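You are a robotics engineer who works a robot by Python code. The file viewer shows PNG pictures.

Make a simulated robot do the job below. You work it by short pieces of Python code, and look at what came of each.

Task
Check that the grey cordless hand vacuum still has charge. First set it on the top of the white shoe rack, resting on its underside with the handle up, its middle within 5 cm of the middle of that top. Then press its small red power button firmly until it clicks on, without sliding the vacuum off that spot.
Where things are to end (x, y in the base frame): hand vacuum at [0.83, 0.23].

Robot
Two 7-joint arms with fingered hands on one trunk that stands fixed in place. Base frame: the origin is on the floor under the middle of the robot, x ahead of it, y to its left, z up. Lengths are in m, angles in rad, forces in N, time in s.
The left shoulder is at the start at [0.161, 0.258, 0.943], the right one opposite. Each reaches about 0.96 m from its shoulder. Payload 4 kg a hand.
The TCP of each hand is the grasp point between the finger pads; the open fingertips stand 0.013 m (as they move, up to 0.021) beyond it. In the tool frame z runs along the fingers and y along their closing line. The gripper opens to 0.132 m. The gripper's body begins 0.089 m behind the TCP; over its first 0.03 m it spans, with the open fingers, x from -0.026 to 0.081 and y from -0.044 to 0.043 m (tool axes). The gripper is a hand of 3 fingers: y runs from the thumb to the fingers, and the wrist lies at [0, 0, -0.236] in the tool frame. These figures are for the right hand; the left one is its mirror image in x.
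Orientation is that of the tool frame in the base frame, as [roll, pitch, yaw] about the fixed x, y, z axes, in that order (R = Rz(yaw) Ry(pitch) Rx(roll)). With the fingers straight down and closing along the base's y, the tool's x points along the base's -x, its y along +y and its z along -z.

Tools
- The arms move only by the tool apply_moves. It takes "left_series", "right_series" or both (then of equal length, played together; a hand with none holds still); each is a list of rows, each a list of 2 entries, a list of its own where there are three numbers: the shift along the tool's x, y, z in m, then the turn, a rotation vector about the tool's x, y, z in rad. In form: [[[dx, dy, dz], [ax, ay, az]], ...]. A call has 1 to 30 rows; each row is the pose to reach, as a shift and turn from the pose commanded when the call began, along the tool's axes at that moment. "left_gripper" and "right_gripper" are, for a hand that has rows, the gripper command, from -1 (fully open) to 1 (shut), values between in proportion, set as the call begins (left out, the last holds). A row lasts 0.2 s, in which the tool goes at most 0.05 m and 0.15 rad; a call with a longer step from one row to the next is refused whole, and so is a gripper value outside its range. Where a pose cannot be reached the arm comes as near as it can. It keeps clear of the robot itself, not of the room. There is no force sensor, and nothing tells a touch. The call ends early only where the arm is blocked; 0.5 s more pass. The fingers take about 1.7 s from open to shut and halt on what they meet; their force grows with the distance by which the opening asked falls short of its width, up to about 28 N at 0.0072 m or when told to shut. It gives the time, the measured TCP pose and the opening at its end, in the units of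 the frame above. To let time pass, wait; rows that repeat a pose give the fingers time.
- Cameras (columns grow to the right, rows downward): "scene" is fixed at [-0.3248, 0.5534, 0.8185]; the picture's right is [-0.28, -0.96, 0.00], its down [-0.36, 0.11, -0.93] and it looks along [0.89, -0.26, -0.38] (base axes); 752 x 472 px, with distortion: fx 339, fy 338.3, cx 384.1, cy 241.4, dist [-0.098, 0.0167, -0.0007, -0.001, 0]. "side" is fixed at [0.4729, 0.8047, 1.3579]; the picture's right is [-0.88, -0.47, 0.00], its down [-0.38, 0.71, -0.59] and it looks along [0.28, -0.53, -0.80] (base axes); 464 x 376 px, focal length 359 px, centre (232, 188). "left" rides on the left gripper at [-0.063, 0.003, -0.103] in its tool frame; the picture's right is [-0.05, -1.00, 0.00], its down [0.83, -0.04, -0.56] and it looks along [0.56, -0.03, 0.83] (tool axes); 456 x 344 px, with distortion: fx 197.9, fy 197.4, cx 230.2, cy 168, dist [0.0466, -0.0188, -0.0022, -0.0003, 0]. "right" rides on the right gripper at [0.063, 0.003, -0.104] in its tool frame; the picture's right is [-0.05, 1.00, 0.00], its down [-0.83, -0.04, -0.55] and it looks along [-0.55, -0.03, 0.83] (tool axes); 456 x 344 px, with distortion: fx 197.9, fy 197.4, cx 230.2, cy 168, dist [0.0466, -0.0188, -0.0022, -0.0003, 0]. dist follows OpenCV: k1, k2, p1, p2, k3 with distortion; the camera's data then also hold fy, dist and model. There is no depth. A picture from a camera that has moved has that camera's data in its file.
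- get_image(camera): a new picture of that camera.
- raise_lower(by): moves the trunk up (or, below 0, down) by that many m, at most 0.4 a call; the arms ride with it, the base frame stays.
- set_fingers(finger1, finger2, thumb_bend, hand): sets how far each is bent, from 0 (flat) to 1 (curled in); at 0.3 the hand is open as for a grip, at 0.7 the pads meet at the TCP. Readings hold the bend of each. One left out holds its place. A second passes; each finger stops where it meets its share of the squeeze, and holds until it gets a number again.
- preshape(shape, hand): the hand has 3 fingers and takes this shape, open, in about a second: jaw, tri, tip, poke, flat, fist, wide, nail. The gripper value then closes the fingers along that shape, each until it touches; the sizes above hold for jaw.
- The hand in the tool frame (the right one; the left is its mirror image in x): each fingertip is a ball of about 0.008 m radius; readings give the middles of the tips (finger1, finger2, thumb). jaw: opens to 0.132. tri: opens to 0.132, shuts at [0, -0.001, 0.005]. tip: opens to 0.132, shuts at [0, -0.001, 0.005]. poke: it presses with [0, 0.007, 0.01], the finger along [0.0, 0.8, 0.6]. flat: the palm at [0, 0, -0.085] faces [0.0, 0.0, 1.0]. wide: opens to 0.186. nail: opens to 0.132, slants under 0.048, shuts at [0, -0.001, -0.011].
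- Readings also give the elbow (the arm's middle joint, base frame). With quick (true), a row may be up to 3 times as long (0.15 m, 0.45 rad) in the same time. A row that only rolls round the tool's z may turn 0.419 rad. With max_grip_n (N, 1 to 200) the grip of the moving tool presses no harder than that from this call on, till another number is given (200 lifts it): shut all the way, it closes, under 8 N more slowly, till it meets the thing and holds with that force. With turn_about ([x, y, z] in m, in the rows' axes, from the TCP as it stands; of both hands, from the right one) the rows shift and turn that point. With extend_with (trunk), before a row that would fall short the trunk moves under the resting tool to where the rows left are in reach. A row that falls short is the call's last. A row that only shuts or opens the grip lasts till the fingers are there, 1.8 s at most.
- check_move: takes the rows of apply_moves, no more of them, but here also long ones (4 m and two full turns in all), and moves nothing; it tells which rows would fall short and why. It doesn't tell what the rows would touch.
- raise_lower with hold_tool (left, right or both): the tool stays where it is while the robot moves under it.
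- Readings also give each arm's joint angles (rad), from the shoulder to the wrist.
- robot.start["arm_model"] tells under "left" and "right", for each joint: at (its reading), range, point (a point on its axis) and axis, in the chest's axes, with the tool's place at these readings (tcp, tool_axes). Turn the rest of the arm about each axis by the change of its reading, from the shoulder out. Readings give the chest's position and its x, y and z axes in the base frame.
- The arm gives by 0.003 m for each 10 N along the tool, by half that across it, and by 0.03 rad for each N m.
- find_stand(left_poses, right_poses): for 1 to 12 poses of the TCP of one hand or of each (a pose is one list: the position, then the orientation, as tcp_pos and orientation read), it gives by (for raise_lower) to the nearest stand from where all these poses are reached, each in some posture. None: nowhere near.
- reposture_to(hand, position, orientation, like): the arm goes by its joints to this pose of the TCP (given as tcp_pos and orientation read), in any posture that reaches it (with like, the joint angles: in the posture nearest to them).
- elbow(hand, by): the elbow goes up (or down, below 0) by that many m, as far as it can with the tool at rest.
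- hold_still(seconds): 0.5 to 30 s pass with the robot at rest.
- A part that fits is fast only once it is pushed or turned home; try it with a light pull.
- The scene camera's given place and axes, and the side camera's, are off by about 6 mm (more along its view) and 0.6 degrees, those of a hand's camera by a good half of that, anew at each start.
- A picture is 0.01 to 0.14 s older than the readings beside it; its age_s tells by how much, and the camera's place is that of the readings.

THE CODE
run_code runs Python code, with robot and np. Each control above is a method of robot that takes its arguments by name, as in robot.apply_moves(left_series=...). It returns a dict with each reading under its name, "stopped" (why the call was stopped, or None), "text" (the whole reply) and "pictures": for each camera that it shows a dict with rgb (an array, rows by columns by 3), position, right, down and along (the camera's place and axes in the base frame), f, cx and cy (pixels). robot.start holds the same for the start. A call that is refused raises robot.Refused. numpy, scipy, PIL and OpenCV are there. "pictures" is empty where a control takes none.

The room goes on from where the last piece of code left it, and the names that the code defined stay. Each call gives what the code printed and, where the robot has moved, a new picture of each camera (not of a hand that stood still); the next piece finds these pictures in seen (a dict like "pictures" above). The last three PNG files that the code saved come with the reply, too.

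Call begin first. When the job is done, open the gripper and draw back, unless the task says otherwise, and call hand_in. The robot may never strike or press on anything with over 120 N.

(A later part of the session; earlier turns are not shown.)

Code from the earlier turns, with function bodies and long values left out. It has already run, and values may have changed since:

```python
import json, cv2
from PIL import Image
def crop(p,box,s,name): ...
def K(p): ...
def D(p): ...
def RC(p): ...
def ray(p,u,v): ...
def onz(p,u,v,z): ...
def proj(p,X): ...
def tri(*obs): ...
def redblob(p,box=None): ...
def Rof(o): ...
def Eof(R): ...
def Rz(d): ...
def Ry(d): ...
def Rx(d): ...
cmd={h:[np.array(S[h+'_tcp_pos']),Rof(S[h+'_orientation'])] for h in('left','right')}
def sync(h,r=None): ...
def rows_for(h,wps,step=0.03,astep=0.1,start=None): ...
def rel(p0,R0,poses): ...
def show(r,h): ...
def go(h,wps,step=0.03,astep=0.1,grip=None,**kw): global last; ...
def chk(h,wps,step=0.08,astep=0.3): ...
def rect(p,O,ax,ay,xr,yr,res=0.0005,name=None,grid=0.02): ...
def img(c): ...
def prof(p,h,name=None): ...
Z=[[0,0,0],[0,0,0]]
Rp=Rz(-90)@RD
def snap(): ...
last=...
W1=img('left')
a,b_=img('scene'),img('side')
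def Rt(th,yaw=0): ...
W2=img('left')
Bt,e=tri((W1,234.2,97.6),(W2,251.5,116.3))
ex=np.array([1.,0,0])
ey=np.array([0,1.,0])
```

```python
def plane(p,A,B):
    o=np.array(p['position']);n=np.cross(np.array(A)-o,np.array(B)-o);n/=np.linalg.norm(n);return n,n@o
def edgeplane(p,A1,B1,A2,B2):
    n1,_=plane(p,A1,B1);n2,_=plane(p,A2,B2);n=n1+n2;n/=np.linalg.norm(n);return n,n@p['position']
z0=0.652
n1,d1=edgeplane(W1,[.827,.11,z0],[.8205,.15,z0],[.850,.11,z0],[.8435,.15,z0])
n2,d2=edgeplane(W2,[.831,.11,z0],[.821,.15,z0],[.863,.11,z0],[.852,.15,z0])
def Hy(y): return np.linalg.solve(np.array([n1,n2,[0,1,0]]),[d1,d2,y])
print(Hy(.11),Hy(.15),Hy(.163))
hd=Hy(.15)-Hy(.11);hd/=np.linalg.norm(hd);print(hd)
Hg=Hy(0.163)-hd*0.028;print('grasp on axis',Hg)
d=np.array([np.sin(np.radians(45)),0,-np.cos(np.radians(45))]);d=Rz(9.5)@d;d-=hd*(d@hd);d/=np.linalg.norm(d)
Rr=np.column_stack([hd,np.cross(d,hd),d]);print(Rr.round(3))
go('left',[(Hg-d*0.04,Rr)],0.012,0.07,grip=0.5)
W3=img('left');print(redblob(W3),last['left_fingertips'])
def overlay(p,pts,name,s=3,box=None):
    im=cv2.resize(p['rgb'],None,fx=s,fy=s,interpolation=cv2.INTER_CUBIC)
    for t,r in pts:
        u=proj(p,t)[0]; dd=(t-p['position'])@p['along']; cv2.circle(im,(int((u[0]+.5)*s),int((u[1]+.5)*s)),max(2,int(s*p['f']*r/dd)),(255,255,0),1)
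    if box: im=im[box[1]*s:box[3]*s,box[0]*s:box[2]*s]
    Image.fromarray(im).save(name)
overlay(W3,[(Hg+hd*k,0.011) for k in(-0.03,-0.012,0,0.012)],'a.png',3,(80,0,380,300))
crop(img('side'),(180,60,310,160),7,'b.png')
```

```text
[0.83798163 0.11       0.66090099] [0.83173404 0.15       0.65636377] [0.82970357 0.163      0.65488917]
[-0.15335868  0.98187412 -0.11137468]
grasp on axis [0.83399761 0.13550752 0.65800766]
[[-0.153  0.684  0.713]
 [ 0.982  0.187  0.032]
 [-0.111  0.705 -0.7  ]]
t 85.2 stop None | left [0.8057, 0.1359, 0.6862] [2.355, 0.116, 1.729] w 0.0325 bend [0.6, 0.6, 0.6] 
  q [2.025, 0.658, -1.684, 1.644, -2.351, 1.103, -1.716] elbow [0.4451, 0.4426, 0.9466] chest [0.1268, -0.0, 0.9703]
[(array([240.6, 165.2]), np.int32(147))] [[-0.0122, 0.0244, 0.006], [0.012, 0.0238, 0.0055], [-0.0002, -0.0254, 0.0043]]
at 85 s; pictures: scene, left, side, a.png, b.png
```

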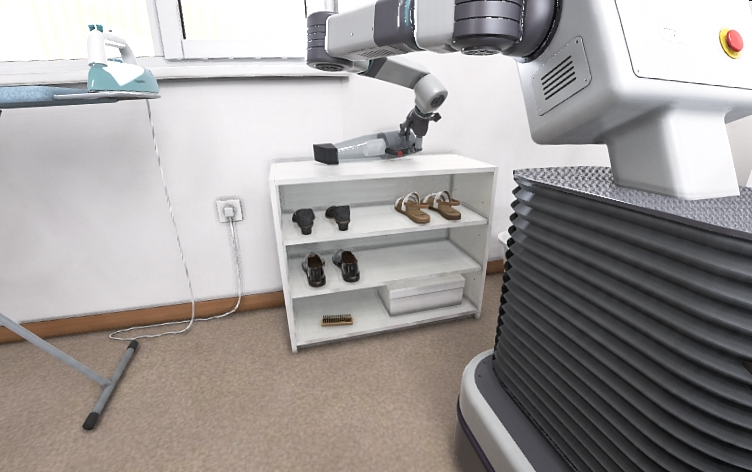

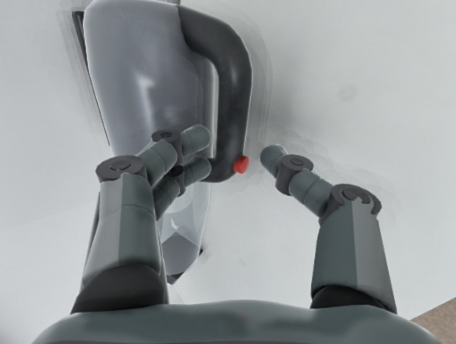

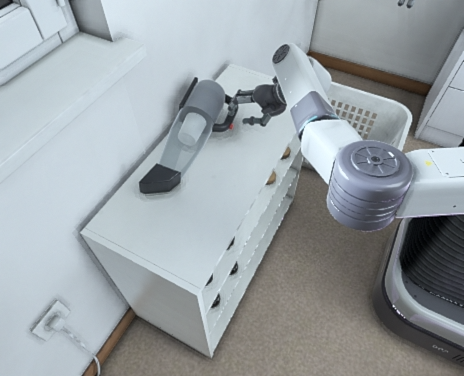

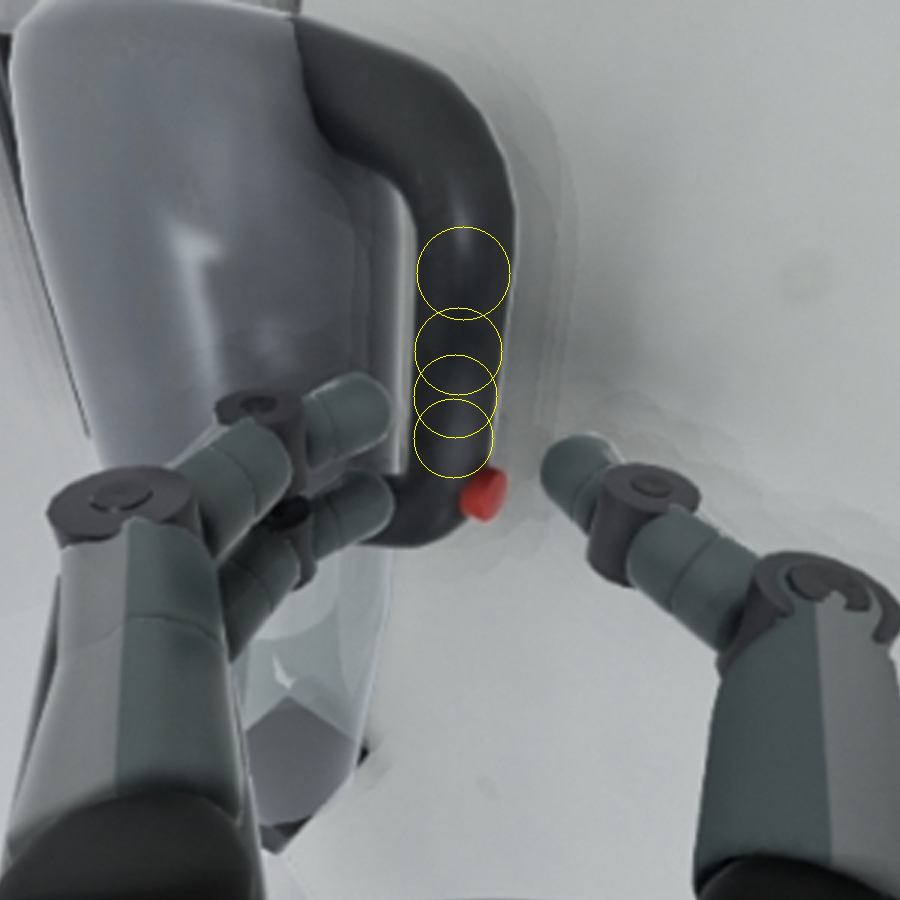

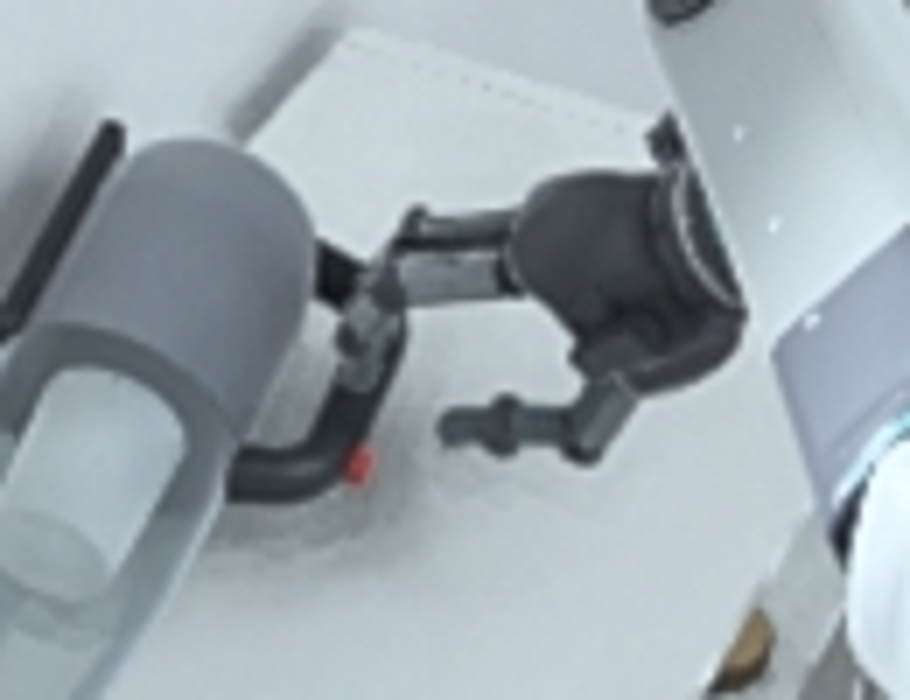

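```python
nrm=Rr[:,1]
Hc=Hg+nrm*0.0005
go('left',[(Hc-d*0.03,Rr)],0.005,grip=0.56)
go('left',[(Hc+d*0.004,Rr)],0.005)
print(last['left_fingertips'])
i1=img('left')
go('left',[(Hc+d*0.010,Rr)],0.002,grip=0.7)
print(last['left_fingertips'])
i2=img('left')
Image.fromarray(np.hstack([cv2.resize(i['rgb'][0:300,110:350],None,fx=2.5,fy=2.5,interpolation=cv2.INTER_CUBIC) for i in(i1,i2)])).save('a.png')
crop(img('side'),(180,60,310,160),7,'b.png')
```

```text
t 86.2 stop None | left [0.814, 0.1363, 0.6793] [2.355, 0.114, 1.727] w 0.0284 bend [0.61, 0.61, 0.61] 
  q [2.012, 0.644, -1.686, 1.611, -2.353, 1.084, -1.726] elbow [0.4485, 0.4338, 0.9425] chest [0.1268, -0.0001, 0.9703]
t 87.9 stop None | left [0.8386, 0.1367, 0.6555] [2.355, 0.114, 1.727] w 0.0284 bend [0.61, 0.61, 0.61] 
  q [1.972, 0.597, -1.689, 1.492, -2.365, 1.018, -1.756] elbow [0.4546, 0.4243, 0.9327] chest [0.1268, -0.0001, 0.9703]
[[-0.0118, 0.0218, 0.0058], [0.0118, 0.0217, 0.0052], [-0.0004, -0.0221, 0.0045]]
t 89.7 stop None | left [0.8435, 0.1369, 0.6509] [2.355, 0.114, 1.727] w 0.0197 bend [0.63, 0.64, 0.64] 
  q [1.965, 0.588, -1.691, 1.471, -2.368, 1.004, -1.761] elbow [0.4547, 0.42, 0.9267] chest [0.1267, -0.0001, 0.9703]
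[[-0.0123, 0.0199, 0.006], [0.0119, 0.0184, 0.0048], [-0.0003, -0.0183, 0.0035]]
at 90 s; pictures: scene, left, side, a.png, b.png
```

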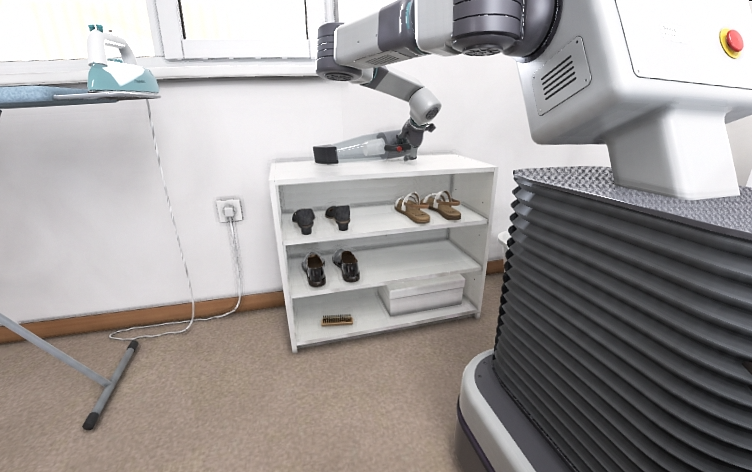

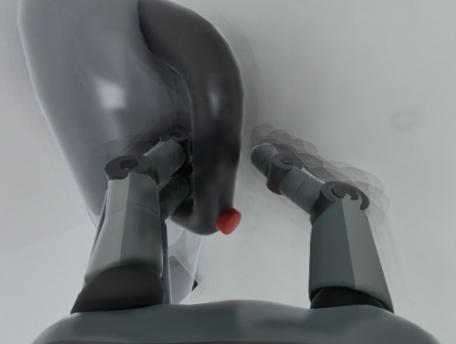

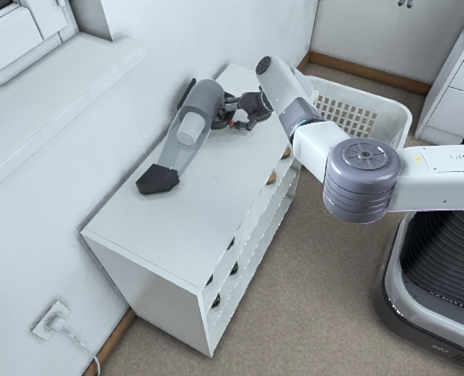

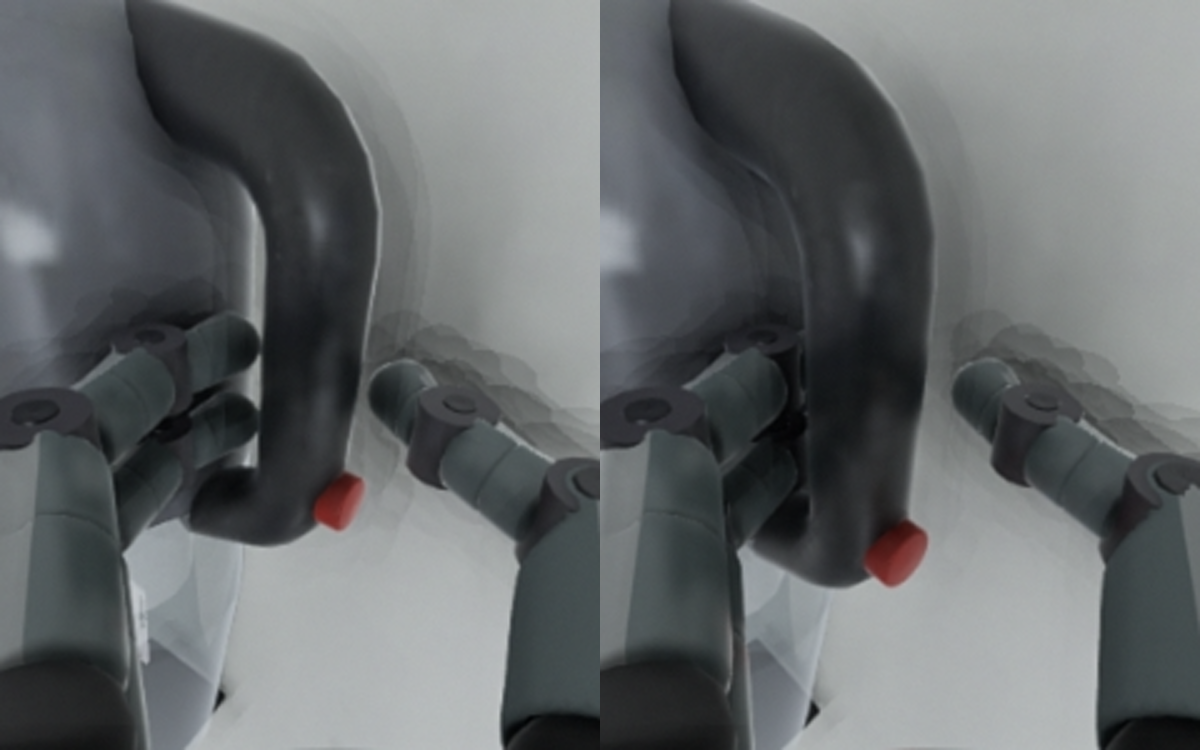

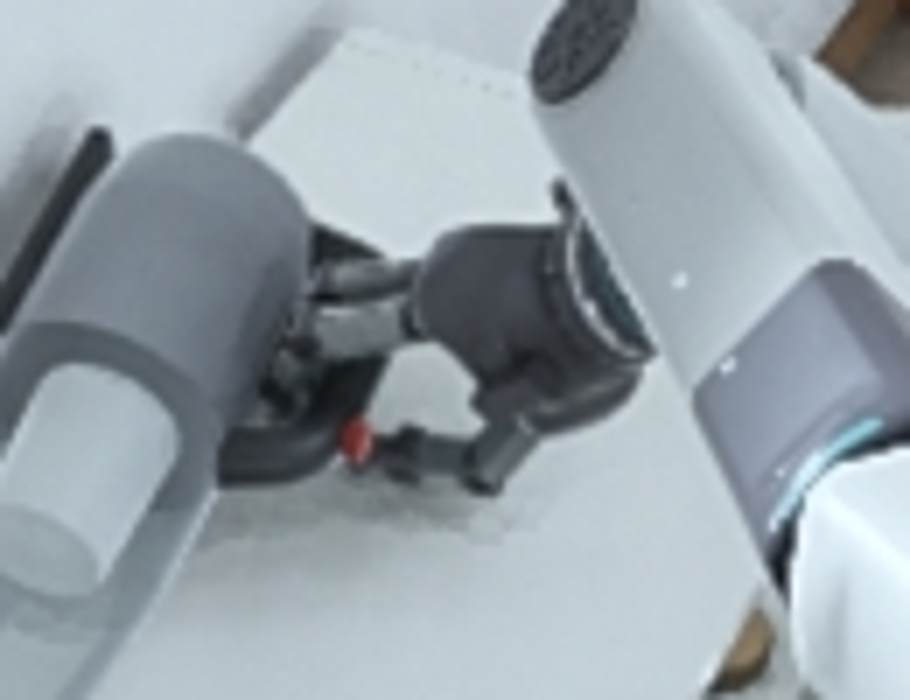

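```python
P0=Hc+d*0.010+nrm*0.006+np.array([-0.002,0,0.002])
go('left',[(P0,Rr)],0.0015,grip=1.0)
last=robot.apply_moves(left_series=[Z]*3,left_gripper=1.0);show(last,'left')
print(last['left_fingertips'])
crop(img('left'),(60,0,400,344),2.5,'a.png')
crop(img('side'),(120,60,310,210),5,'b.png')
```

```text
t 91.3 stop None | left [0.8467, 0.1385, 0.6551] [2.355, 0.114, 1.727] w 0.0 bend [0.72, 0.72, 0.74] 
  q [1.97, 0.588, -1.686, 1.463, -2.354, 1.004, -1.777] elbow [0.4543, 0.4185, 0.9315] chest [0.1273, -0.0, 0.9702]
t 92.1 stop None | left [0.8466, 0.1385, 0.6552] [2.355, 0.116, 1.727] w 0.0 bend [0.72, 0.72, 0.73] 
  q [1.97, 0.588, -1.686, 1.463, -2.354, 1.004, -1.777] elbow [0.4543, 0.4185, 0.9315] chest [0.1272, -0.0, 0.9702]
[[-0.0119, 0.0026, 0.0029], [0.0118, 0.0026, 0.0028], [0.0001, -0.0009, 0.0009]]
at 92 s; pictures: scene, left, side, a.png, b.png
```

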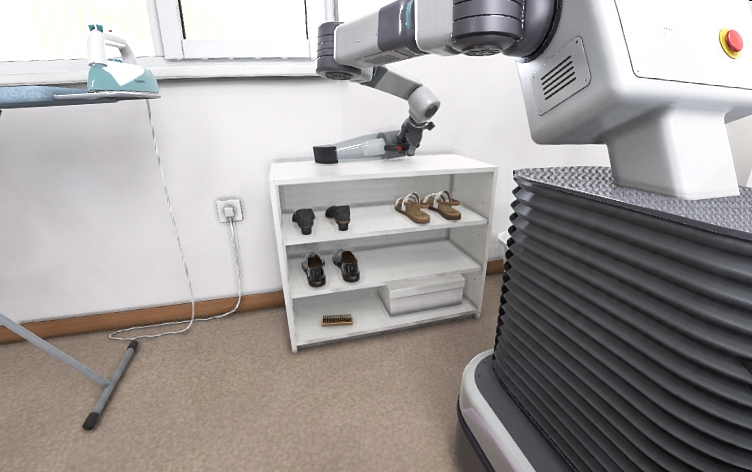

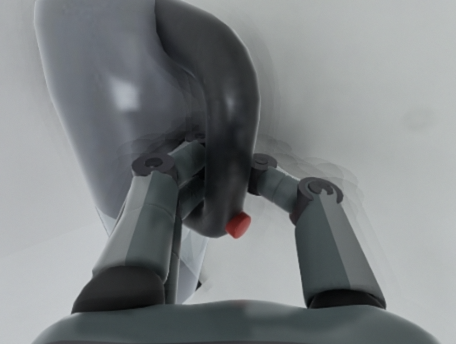

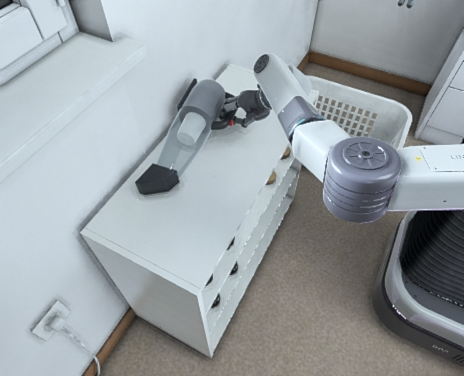

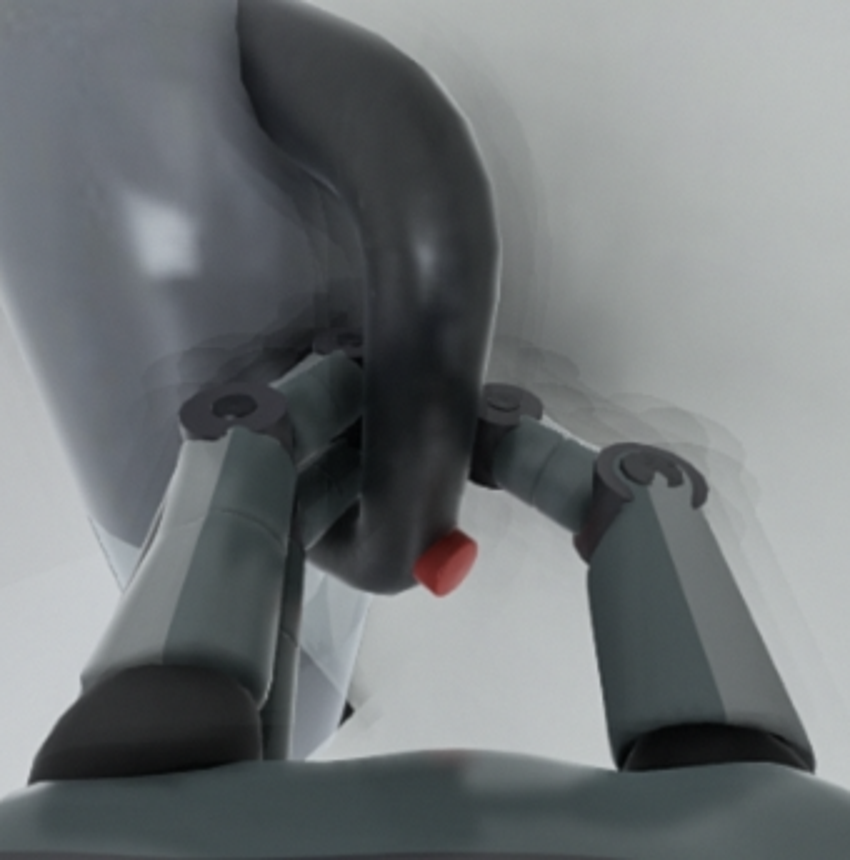

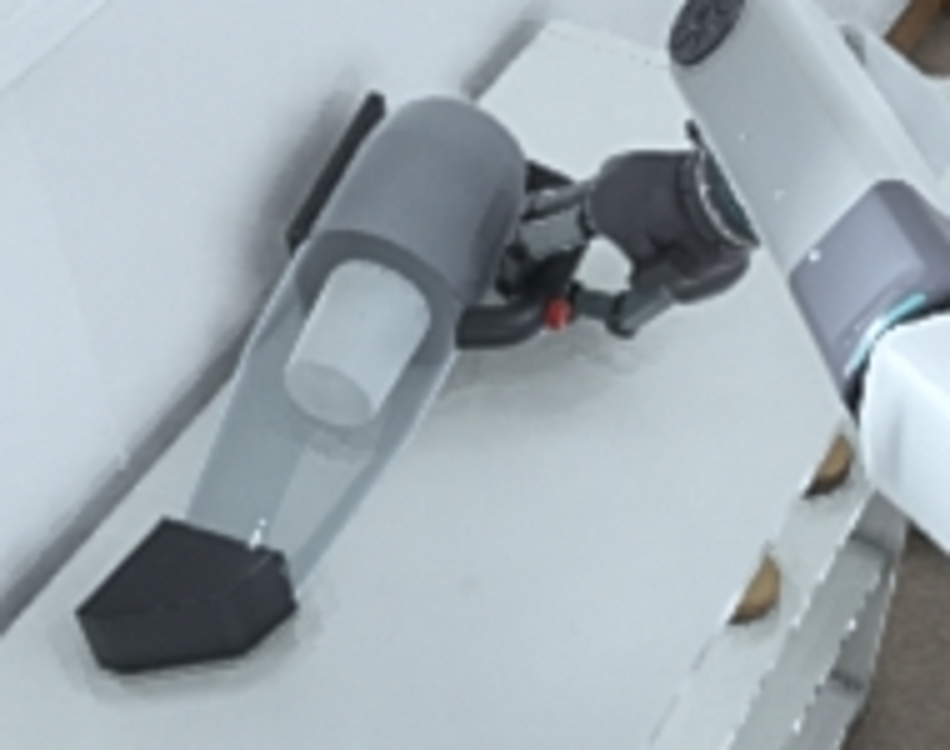

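```python
def Rh(th,yaw,pitch):
    hd=Rz(yaw)@np.array([0,np.cos(np.radians(pitch)),-np.sin(np.radians(pitch))])
    d=Rz(yaw)@np.array([np.sin(np.radians(th)),0,-np.cos(np.radians(th))]);d-=hd*(d@hd);d/=np.linalg.norm(d)
    return np.column_stack([hd,np.cross(d,hd),d])
def wp(H,th,yaw,pitch):
    Rm=Rh(th,yaw,pitch);return (np.array(H)+Rm[:,2]*0.016,Rm)
print(cmd['left'][0]-cmd['left'][1][:,2]*0.016)
go('left',[wp([0.833,0.138,0.70],42,8,6),wp([0.834,0.139,0.724],34,7,5)],0.003,0.03)
print(last['left_fingertips'])
crop(img('scene'),(290,80,450,190),6,'a.png')
crop(img('side'),(120,60,310,210),5,'b.png')
```

```text
[0.83216268 0.1365298  0.66879274]
t 96.9 stop None | left [0.8452, 0.1391, 0.7093] [2.55, 0.086, 1.694] w 0.0 bend [0.73, 0.73, 0.72] 
  q [2.042, 0.583, -1.613, 1.353, -2.012, 1.114, -2.108] elbow [0.4557, 0.4187, 0.9525] chest [0.128, 0.0007, 0.9703]
[[-0.0119, 0.0021, 0.0028], [0.0118, 0.0026, 0.0028], [0.0001, -0.0009, 0.0009]]
at 97 s; pictures: scene, left, side, a.png, b.png
```

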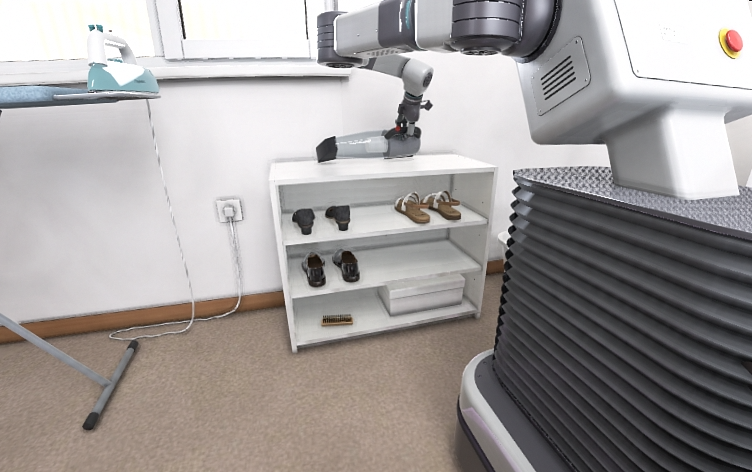

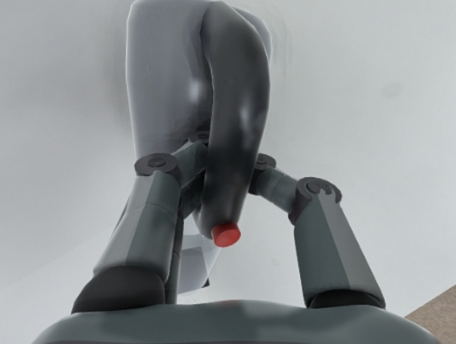

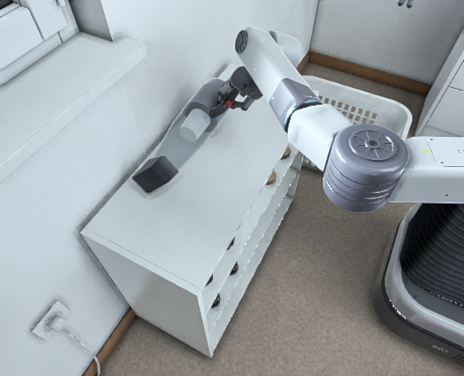

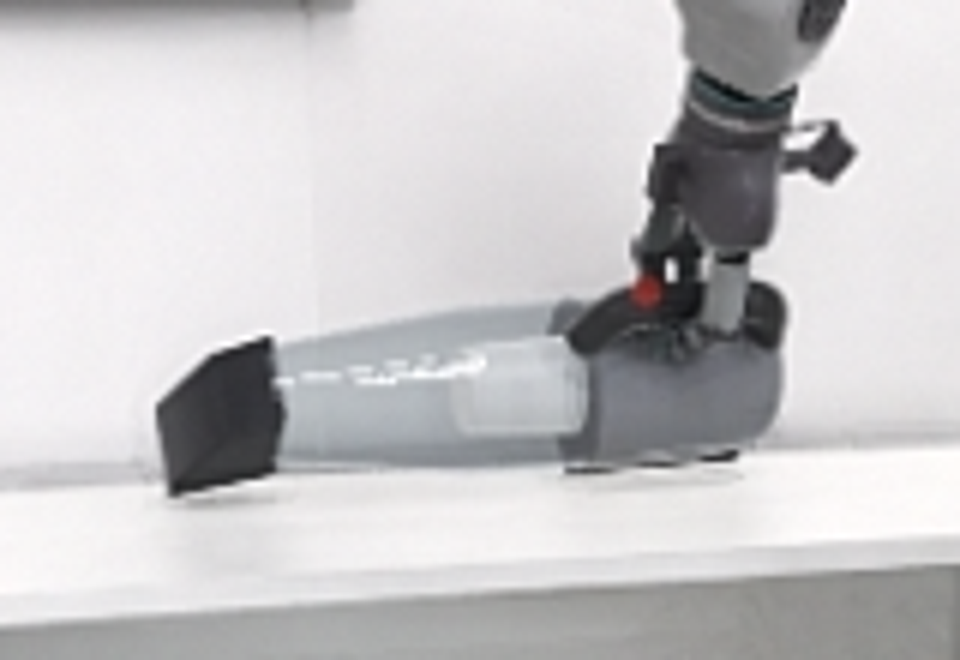

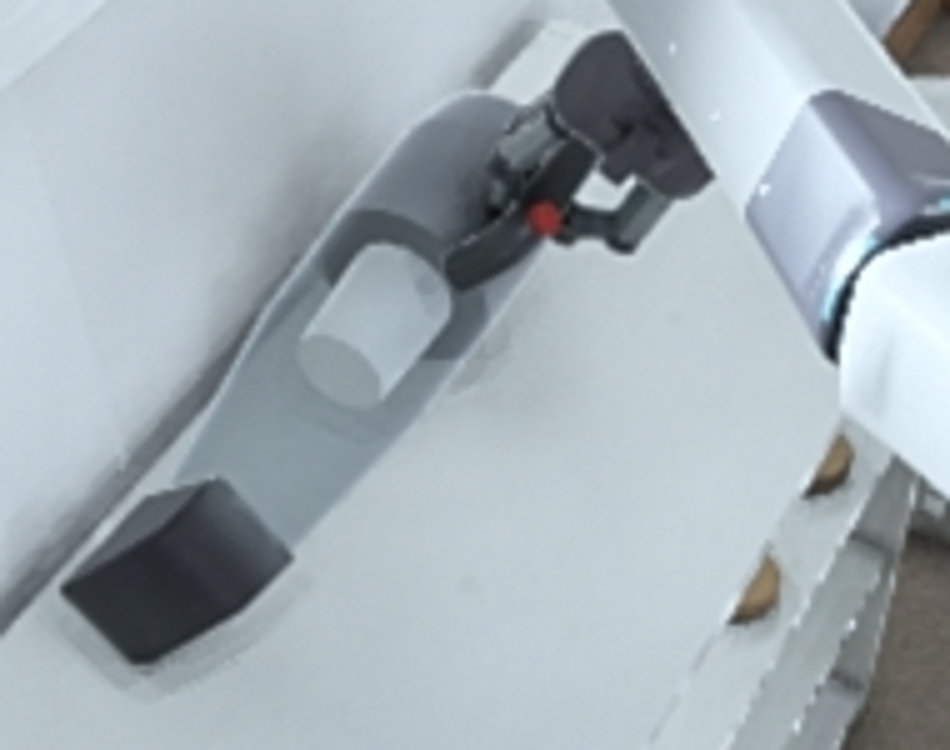

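```python
go('left',[wp([0.832,0.141,0.746],24,8,4),wp([0.830,0.143,0.764],12,8,3),wp([0.828,0.15,0.785],3,8,2)],0.003,0.03)
print(last['left_fingertips'])
crop(img('scene'),(290,80,450,190),6,'a.png')
crop(img('side'),(120,60,310,210),5,'b.png')
```

```text
t 102.2 stop None | left [0.8312, 0.1501, 0.768] [3.095, 0.037, 1.711] w 0.0 bend [0.73, 0.73, 0.71] 
  q [2.094, 0.337, -1.503, 0.761, -1.593, 1.604, -2.576] elbow [0.4884, 0.3383, 0.9729] chest [0.1298, -0.0013, 0.9692]
[[-0.0115, 0.0014, 0.002], [0.0122, 0.0021, 0.0029], [0.0005, -0.0012, 0.0019]]
at 102 s; pictures: scene, left, side, a.png, b.png
```

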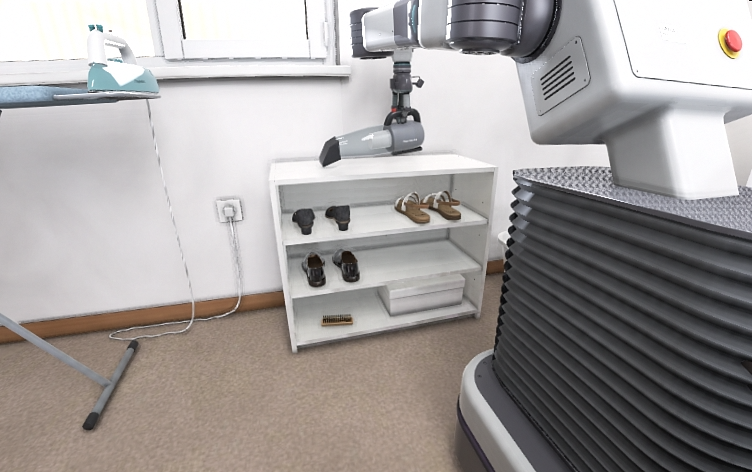

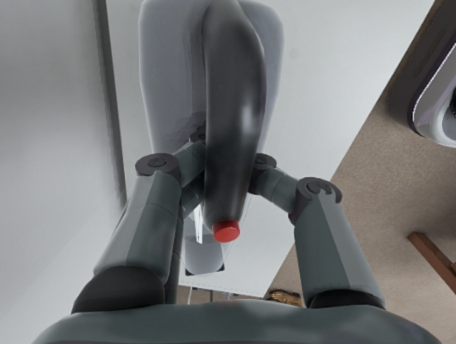

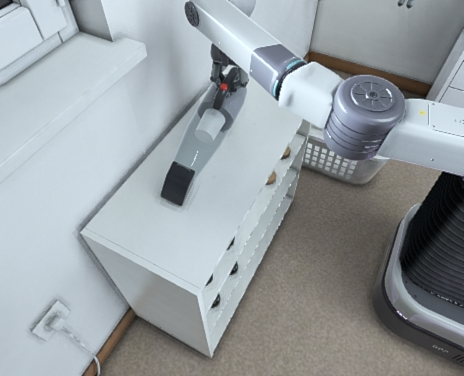

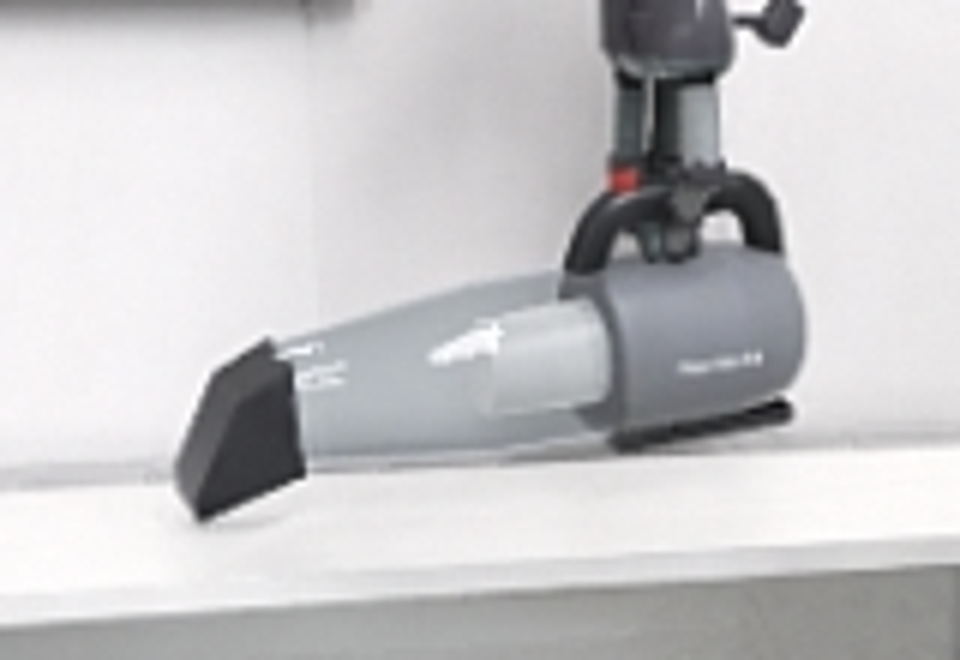

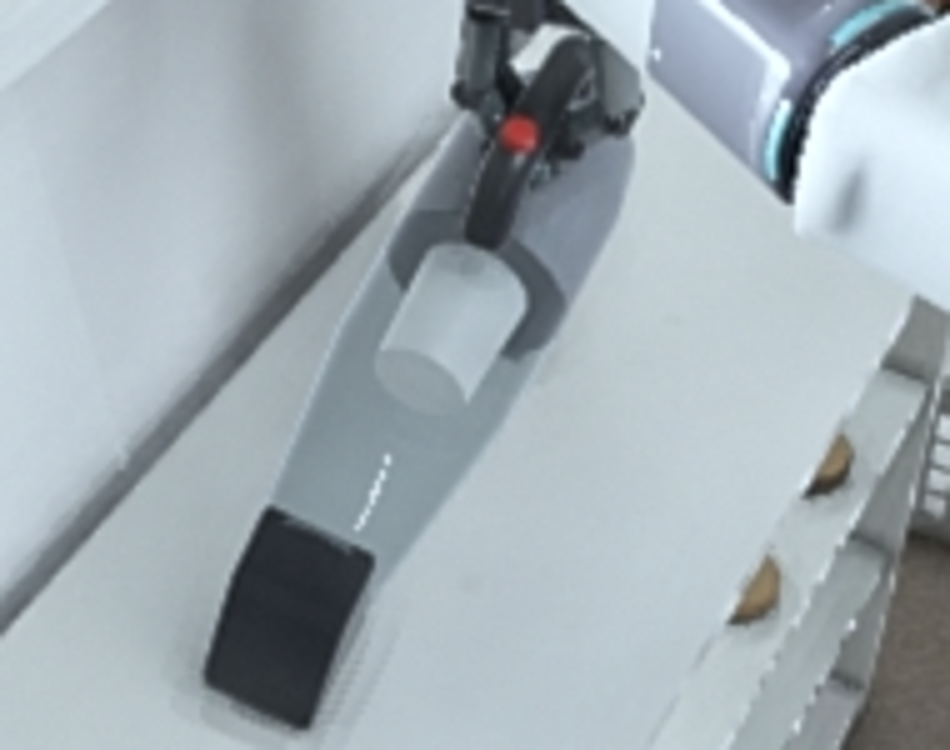

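```python
b_=seen['side']
print('nozzle',onz(b_,120+206/5-.4,60+683/5-.4,0.627),onz(b_,120+305/5-.4,60+728/5-.4,0.627))
Rs=Rh(0,4,0)
ims=[];ims2=[]
def snap():
    a=img('scene');l=img('left');s=img('side');print('   red',redblob(l)[:1],redblob(a)[-1:])
    ims.append(np.hstack([cv2.resize(a['rgb'][110:175,310:440],None,fx=6,fy=6,interpolation=cv2.INTER_CUBIC),cv2.resize(s['rgb'][80:210,140:270],None,fx=3,fy=3,interpolation=cv2.INTER_CUBIC)]))
    ims2.append(cv2.resize(l['rgb'][0:310,120:320],None,fx=2,fy=2,interpolation=cv2.INTER_CUBIC))
for y,z in((0.146,0.757),(0.144,0.751),(0.143,0.747)):
    go('left',[([0.829,y,z],Rs)],0.002,0.015);snap()
Image.fromarray(np.vstack(ims)).save('a.png');Image.fromarray(np.hstack(ims2)).save('b.png')
```

```text
nozzle [0.87117299 0.43211045 0.627     ] [0.81288277 0.43175805 0.627     ]
t 104.0 stop None | left [0.8307, 0.147, 0.7559] [-3.14, 0.001, 1.641] w 0.0 bend [0.73, 0.73, 0.71] 
  q [2.087, 0.274, -1.518, 0.663, -1.593, 1.642, -2.683] elbow [0.4905, 0.318, 0.9714] chest [0.1298, -0.0013, 0.9692]
   red [(array([228.2, 232.9]), np.int32(348))] [(array([394.7, 113.4]), np.int32(7))]
t 105.1 stop None | left [0.8299, 0.1447, 0.7506] [-3.141, -0.001, 1.641] w 0.0 bend [0.73, 0.73, 0.71] 
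  q [2.08, 0.271, -1.52, 0.663, -1.597, 1.635, -2.681] elbow [0.4944, 0.3208, 0.9699] chest [0.1297, -0.0014, 0.9692]
   red [(array([227.9, 232.5]), np.int32(383))] [(array([395.5, 114.5]), np.int32(8))]
t 106.0 stop None | left [0.8302, 0.1446, 0.7466] [3.141, -0.002, 1.641] w 0.0 bend [0.73, 0.73, 0.71] 
  q [2.075, 0.265, -1.522, 0.654, -1.599, 1.63, -2.683] elbow [0.4883, 0.3217, 0.9676] chest [0.1297, -0.0014, 0.9692]
   red [(array([228.3, 233.5]), np.int32(363))] [(array([395.5, 115.2]), np.int32(10))]
at 106 s; pictures: scene, left, side, a.png, b.png
```

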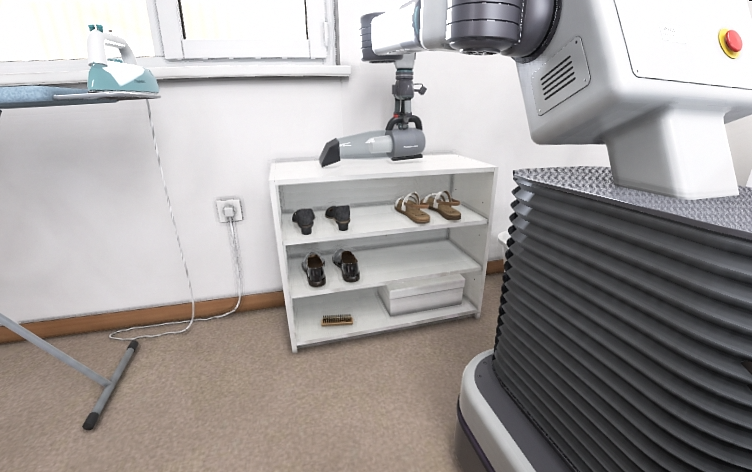

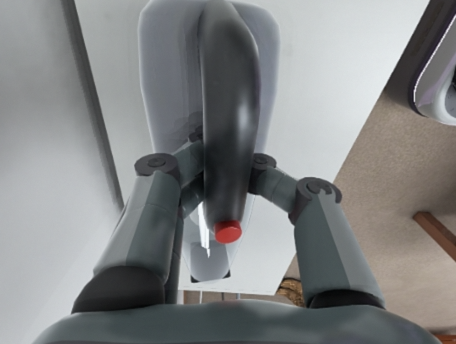

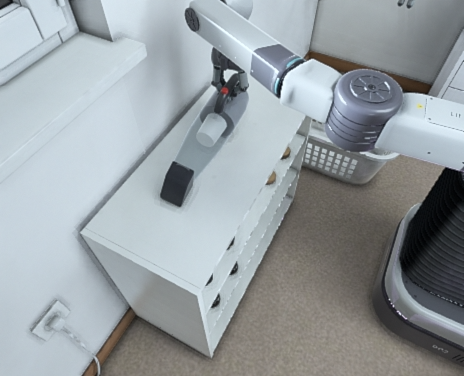

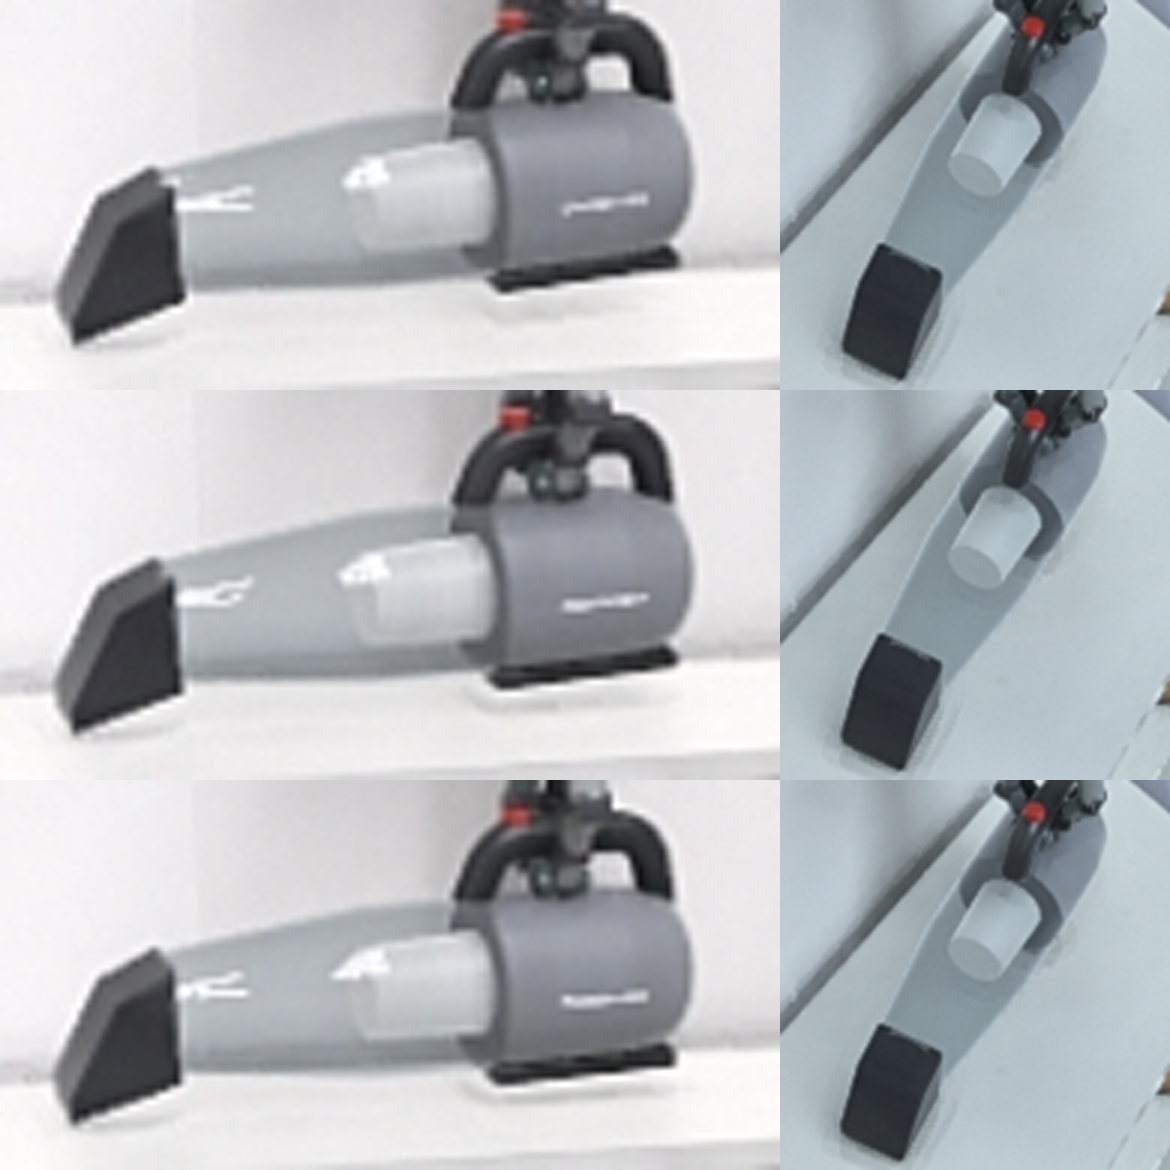

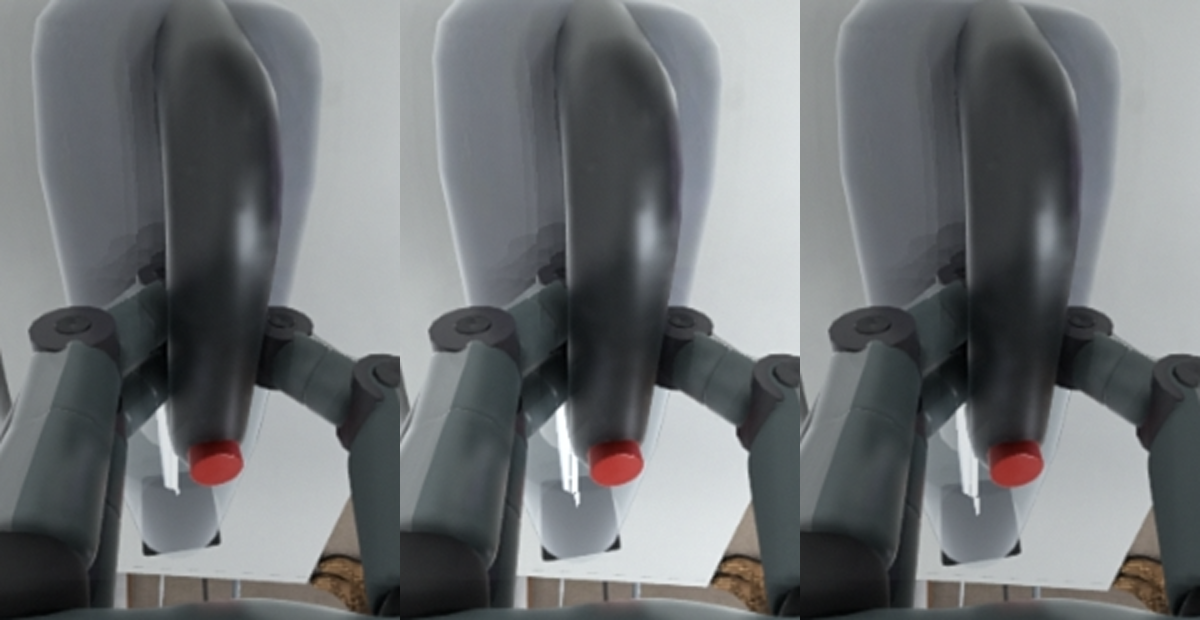

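```python
chk('left',[wp([0.827,0.146,0.768],-10,4,0),wp([0.827,0.144,0.757],-10,4,0)],0.01,0.04)
go('left',[wp([0.829,0.146,0.769],0,4,0),wp([0.826,0.146,0.769],-9,4,0)],0.002,0.02)
ims=[];ims2=[];snap()
Image.fromarray(np.vstack(ims)).save('a.png');crop(img('left'),(80,0,380,344),3,'b.png')
```

```text
7 every row is in reach
left fingertips at the last pose, as now bent (base frame): [[0.827, 0.132, 0.739], [0.826, 0.156, 0.737], [0.825, 0.144, 0.74]]
t 109.0 stop None | left [0.8265, 0.1464, 0.7541] [-2.979, -0.001, 1.642] w 0.0 bend [0.73, 0.73, 0.71] 
  q [2.086, 0.066, -1.522, 0.244, -1.567, 1.778, -2.885] elbow [0.4951, 0.2473, 0.9725] chest [0.1298, -0.0014, 0.9692]
   red [(array([227.3, 233.1]), np.int32(329))] [(array([394. , 114.5]), np.int32(6))]
at 109 s; pictures: scene, left, side, a.png, b.png
```

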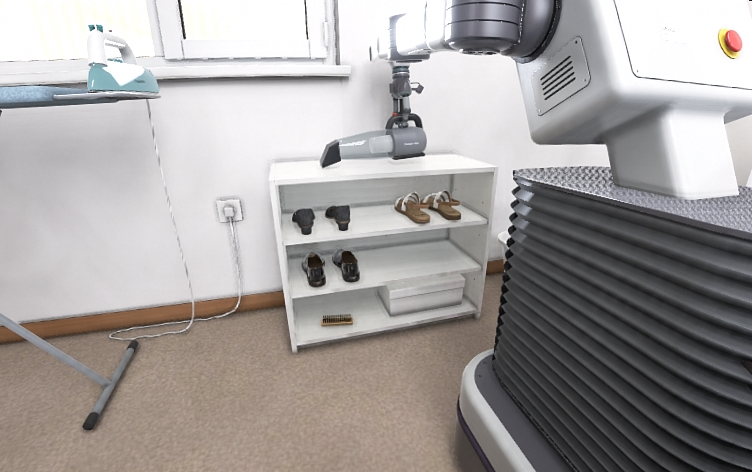

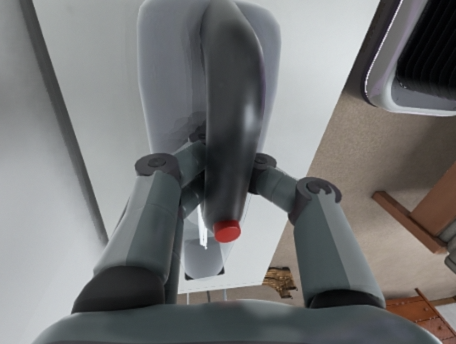

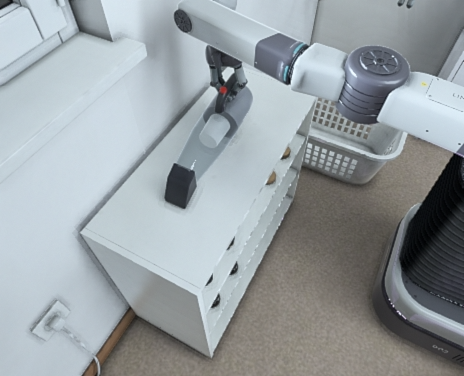

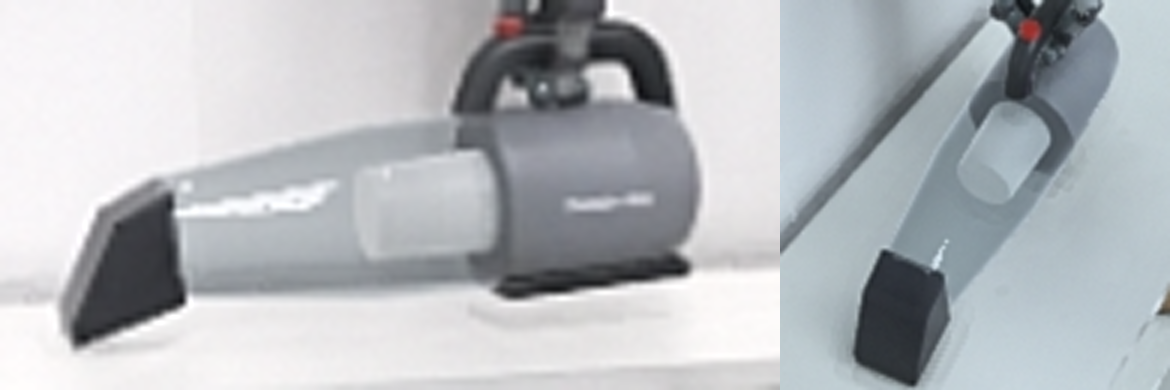

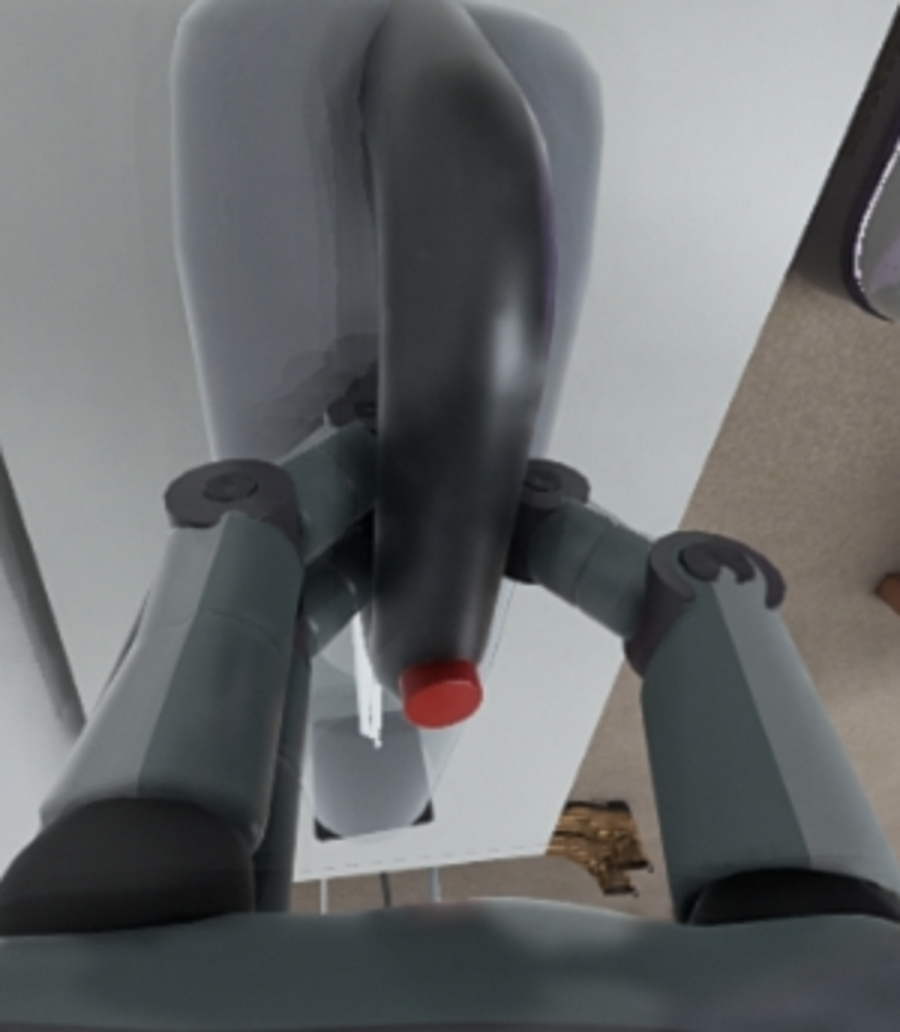

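```python
ims=[];ims2=[]
p_,R0_=cmd['left'];p_=p_.copy()
def footrow(a):
    g=a['rgb'][150:170,398:414].astype(float).mean(axis=(1,2)); 
    i=np.argmin(g[3:])+3; bright=g[-4:].mean(); 
    th=(g[i]+bright)/2
    j=i
    while g[j+1]<th:j+=1
    return 150+j+(th-g[j])/(g[j+1]-g[j])
print(footrow(img('scene')))
for dz in(0.006,0.009,0.012):
    go('left',[(p_+[0,-0.002,-dz],R0_)],0.0015);snap();print('foot',footrow(img('scene')),last['left_fingertips'])
Image.fromarray(np.vstack(ims)).save('a.png');Image.fromarray(np.hstack(ims2)).save('b.png')
```

```text
158.07012273901807
t 110.6 stop None | left [0.8266, 0.1445, 0.747] [-2.978, -0.003, 1.643] w 0.0 bend [0.73, 0.73, 0.71] 
  q [2.075, 0.07, -1.524, 0.26, -1.569, 1.77, -2.875] elbow [0.499, 0.249, 0.9674] chest [0.1297, -0.0014, 0.9693]
   red [(array([227.5, 232.8]), np.int32(383))] [(array([395. , 116.2]), np.int32(4))]
foot 159.93102893890676 [[-0.0116, 0.0017, 0.0023], [0.0122, 0.0021, 0.0029], [0.0002, -0.0005, 0.0023]]
t 111.6 stop None | left [0.828, 0.1448, 0.7438] [-2.982, -0.002, 1.641] w 0.0 bend [0.73, 0.73, 0.71] 
  q [2.07, 0.072, -1.524, 0.262, -1.569, 1.763, -2.876] elbow [0.4966, 0.2523, 0.9683] chest [0.1297, -0.0015, 0.9692]
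   red [(array([228. , 233.1]), np.int32(381))] [(array([395. , 117.5]), np.int32(6))]
foot 161.0424288617886 [[-0.0116, 0.0017, 0.0023], [0.0122, 0.0021, 0.0029], [0.0002, -0.0005, 0.0023]]
t 112.5 stop None | left [0.826, 0.1447, 0.74] [-2.982, -0.002, 1.641] w 0.0 bend [0.73, 0.73, 0.71] 
  q [2.066, 0.084, -1.524, 0.286, -1.569, 1.759, -2.866] elbow [0.4986, 0.2534, 0.9642] chest [0.1297, -0.0016, 0.9692]
   red [(array([227.6, 233.1]), np.int32(392))] [(array([395.3, 117.6]), np.int32(7))]
foot 161.75743806436674 [[-0.0116, 0.0017, 0.0023], [0.0122, 0.0021, 0.0029], [0.0002, -0.0005, 0.0023]]
at 113 s; pictures: scene, left, side, a.png, b.png
```

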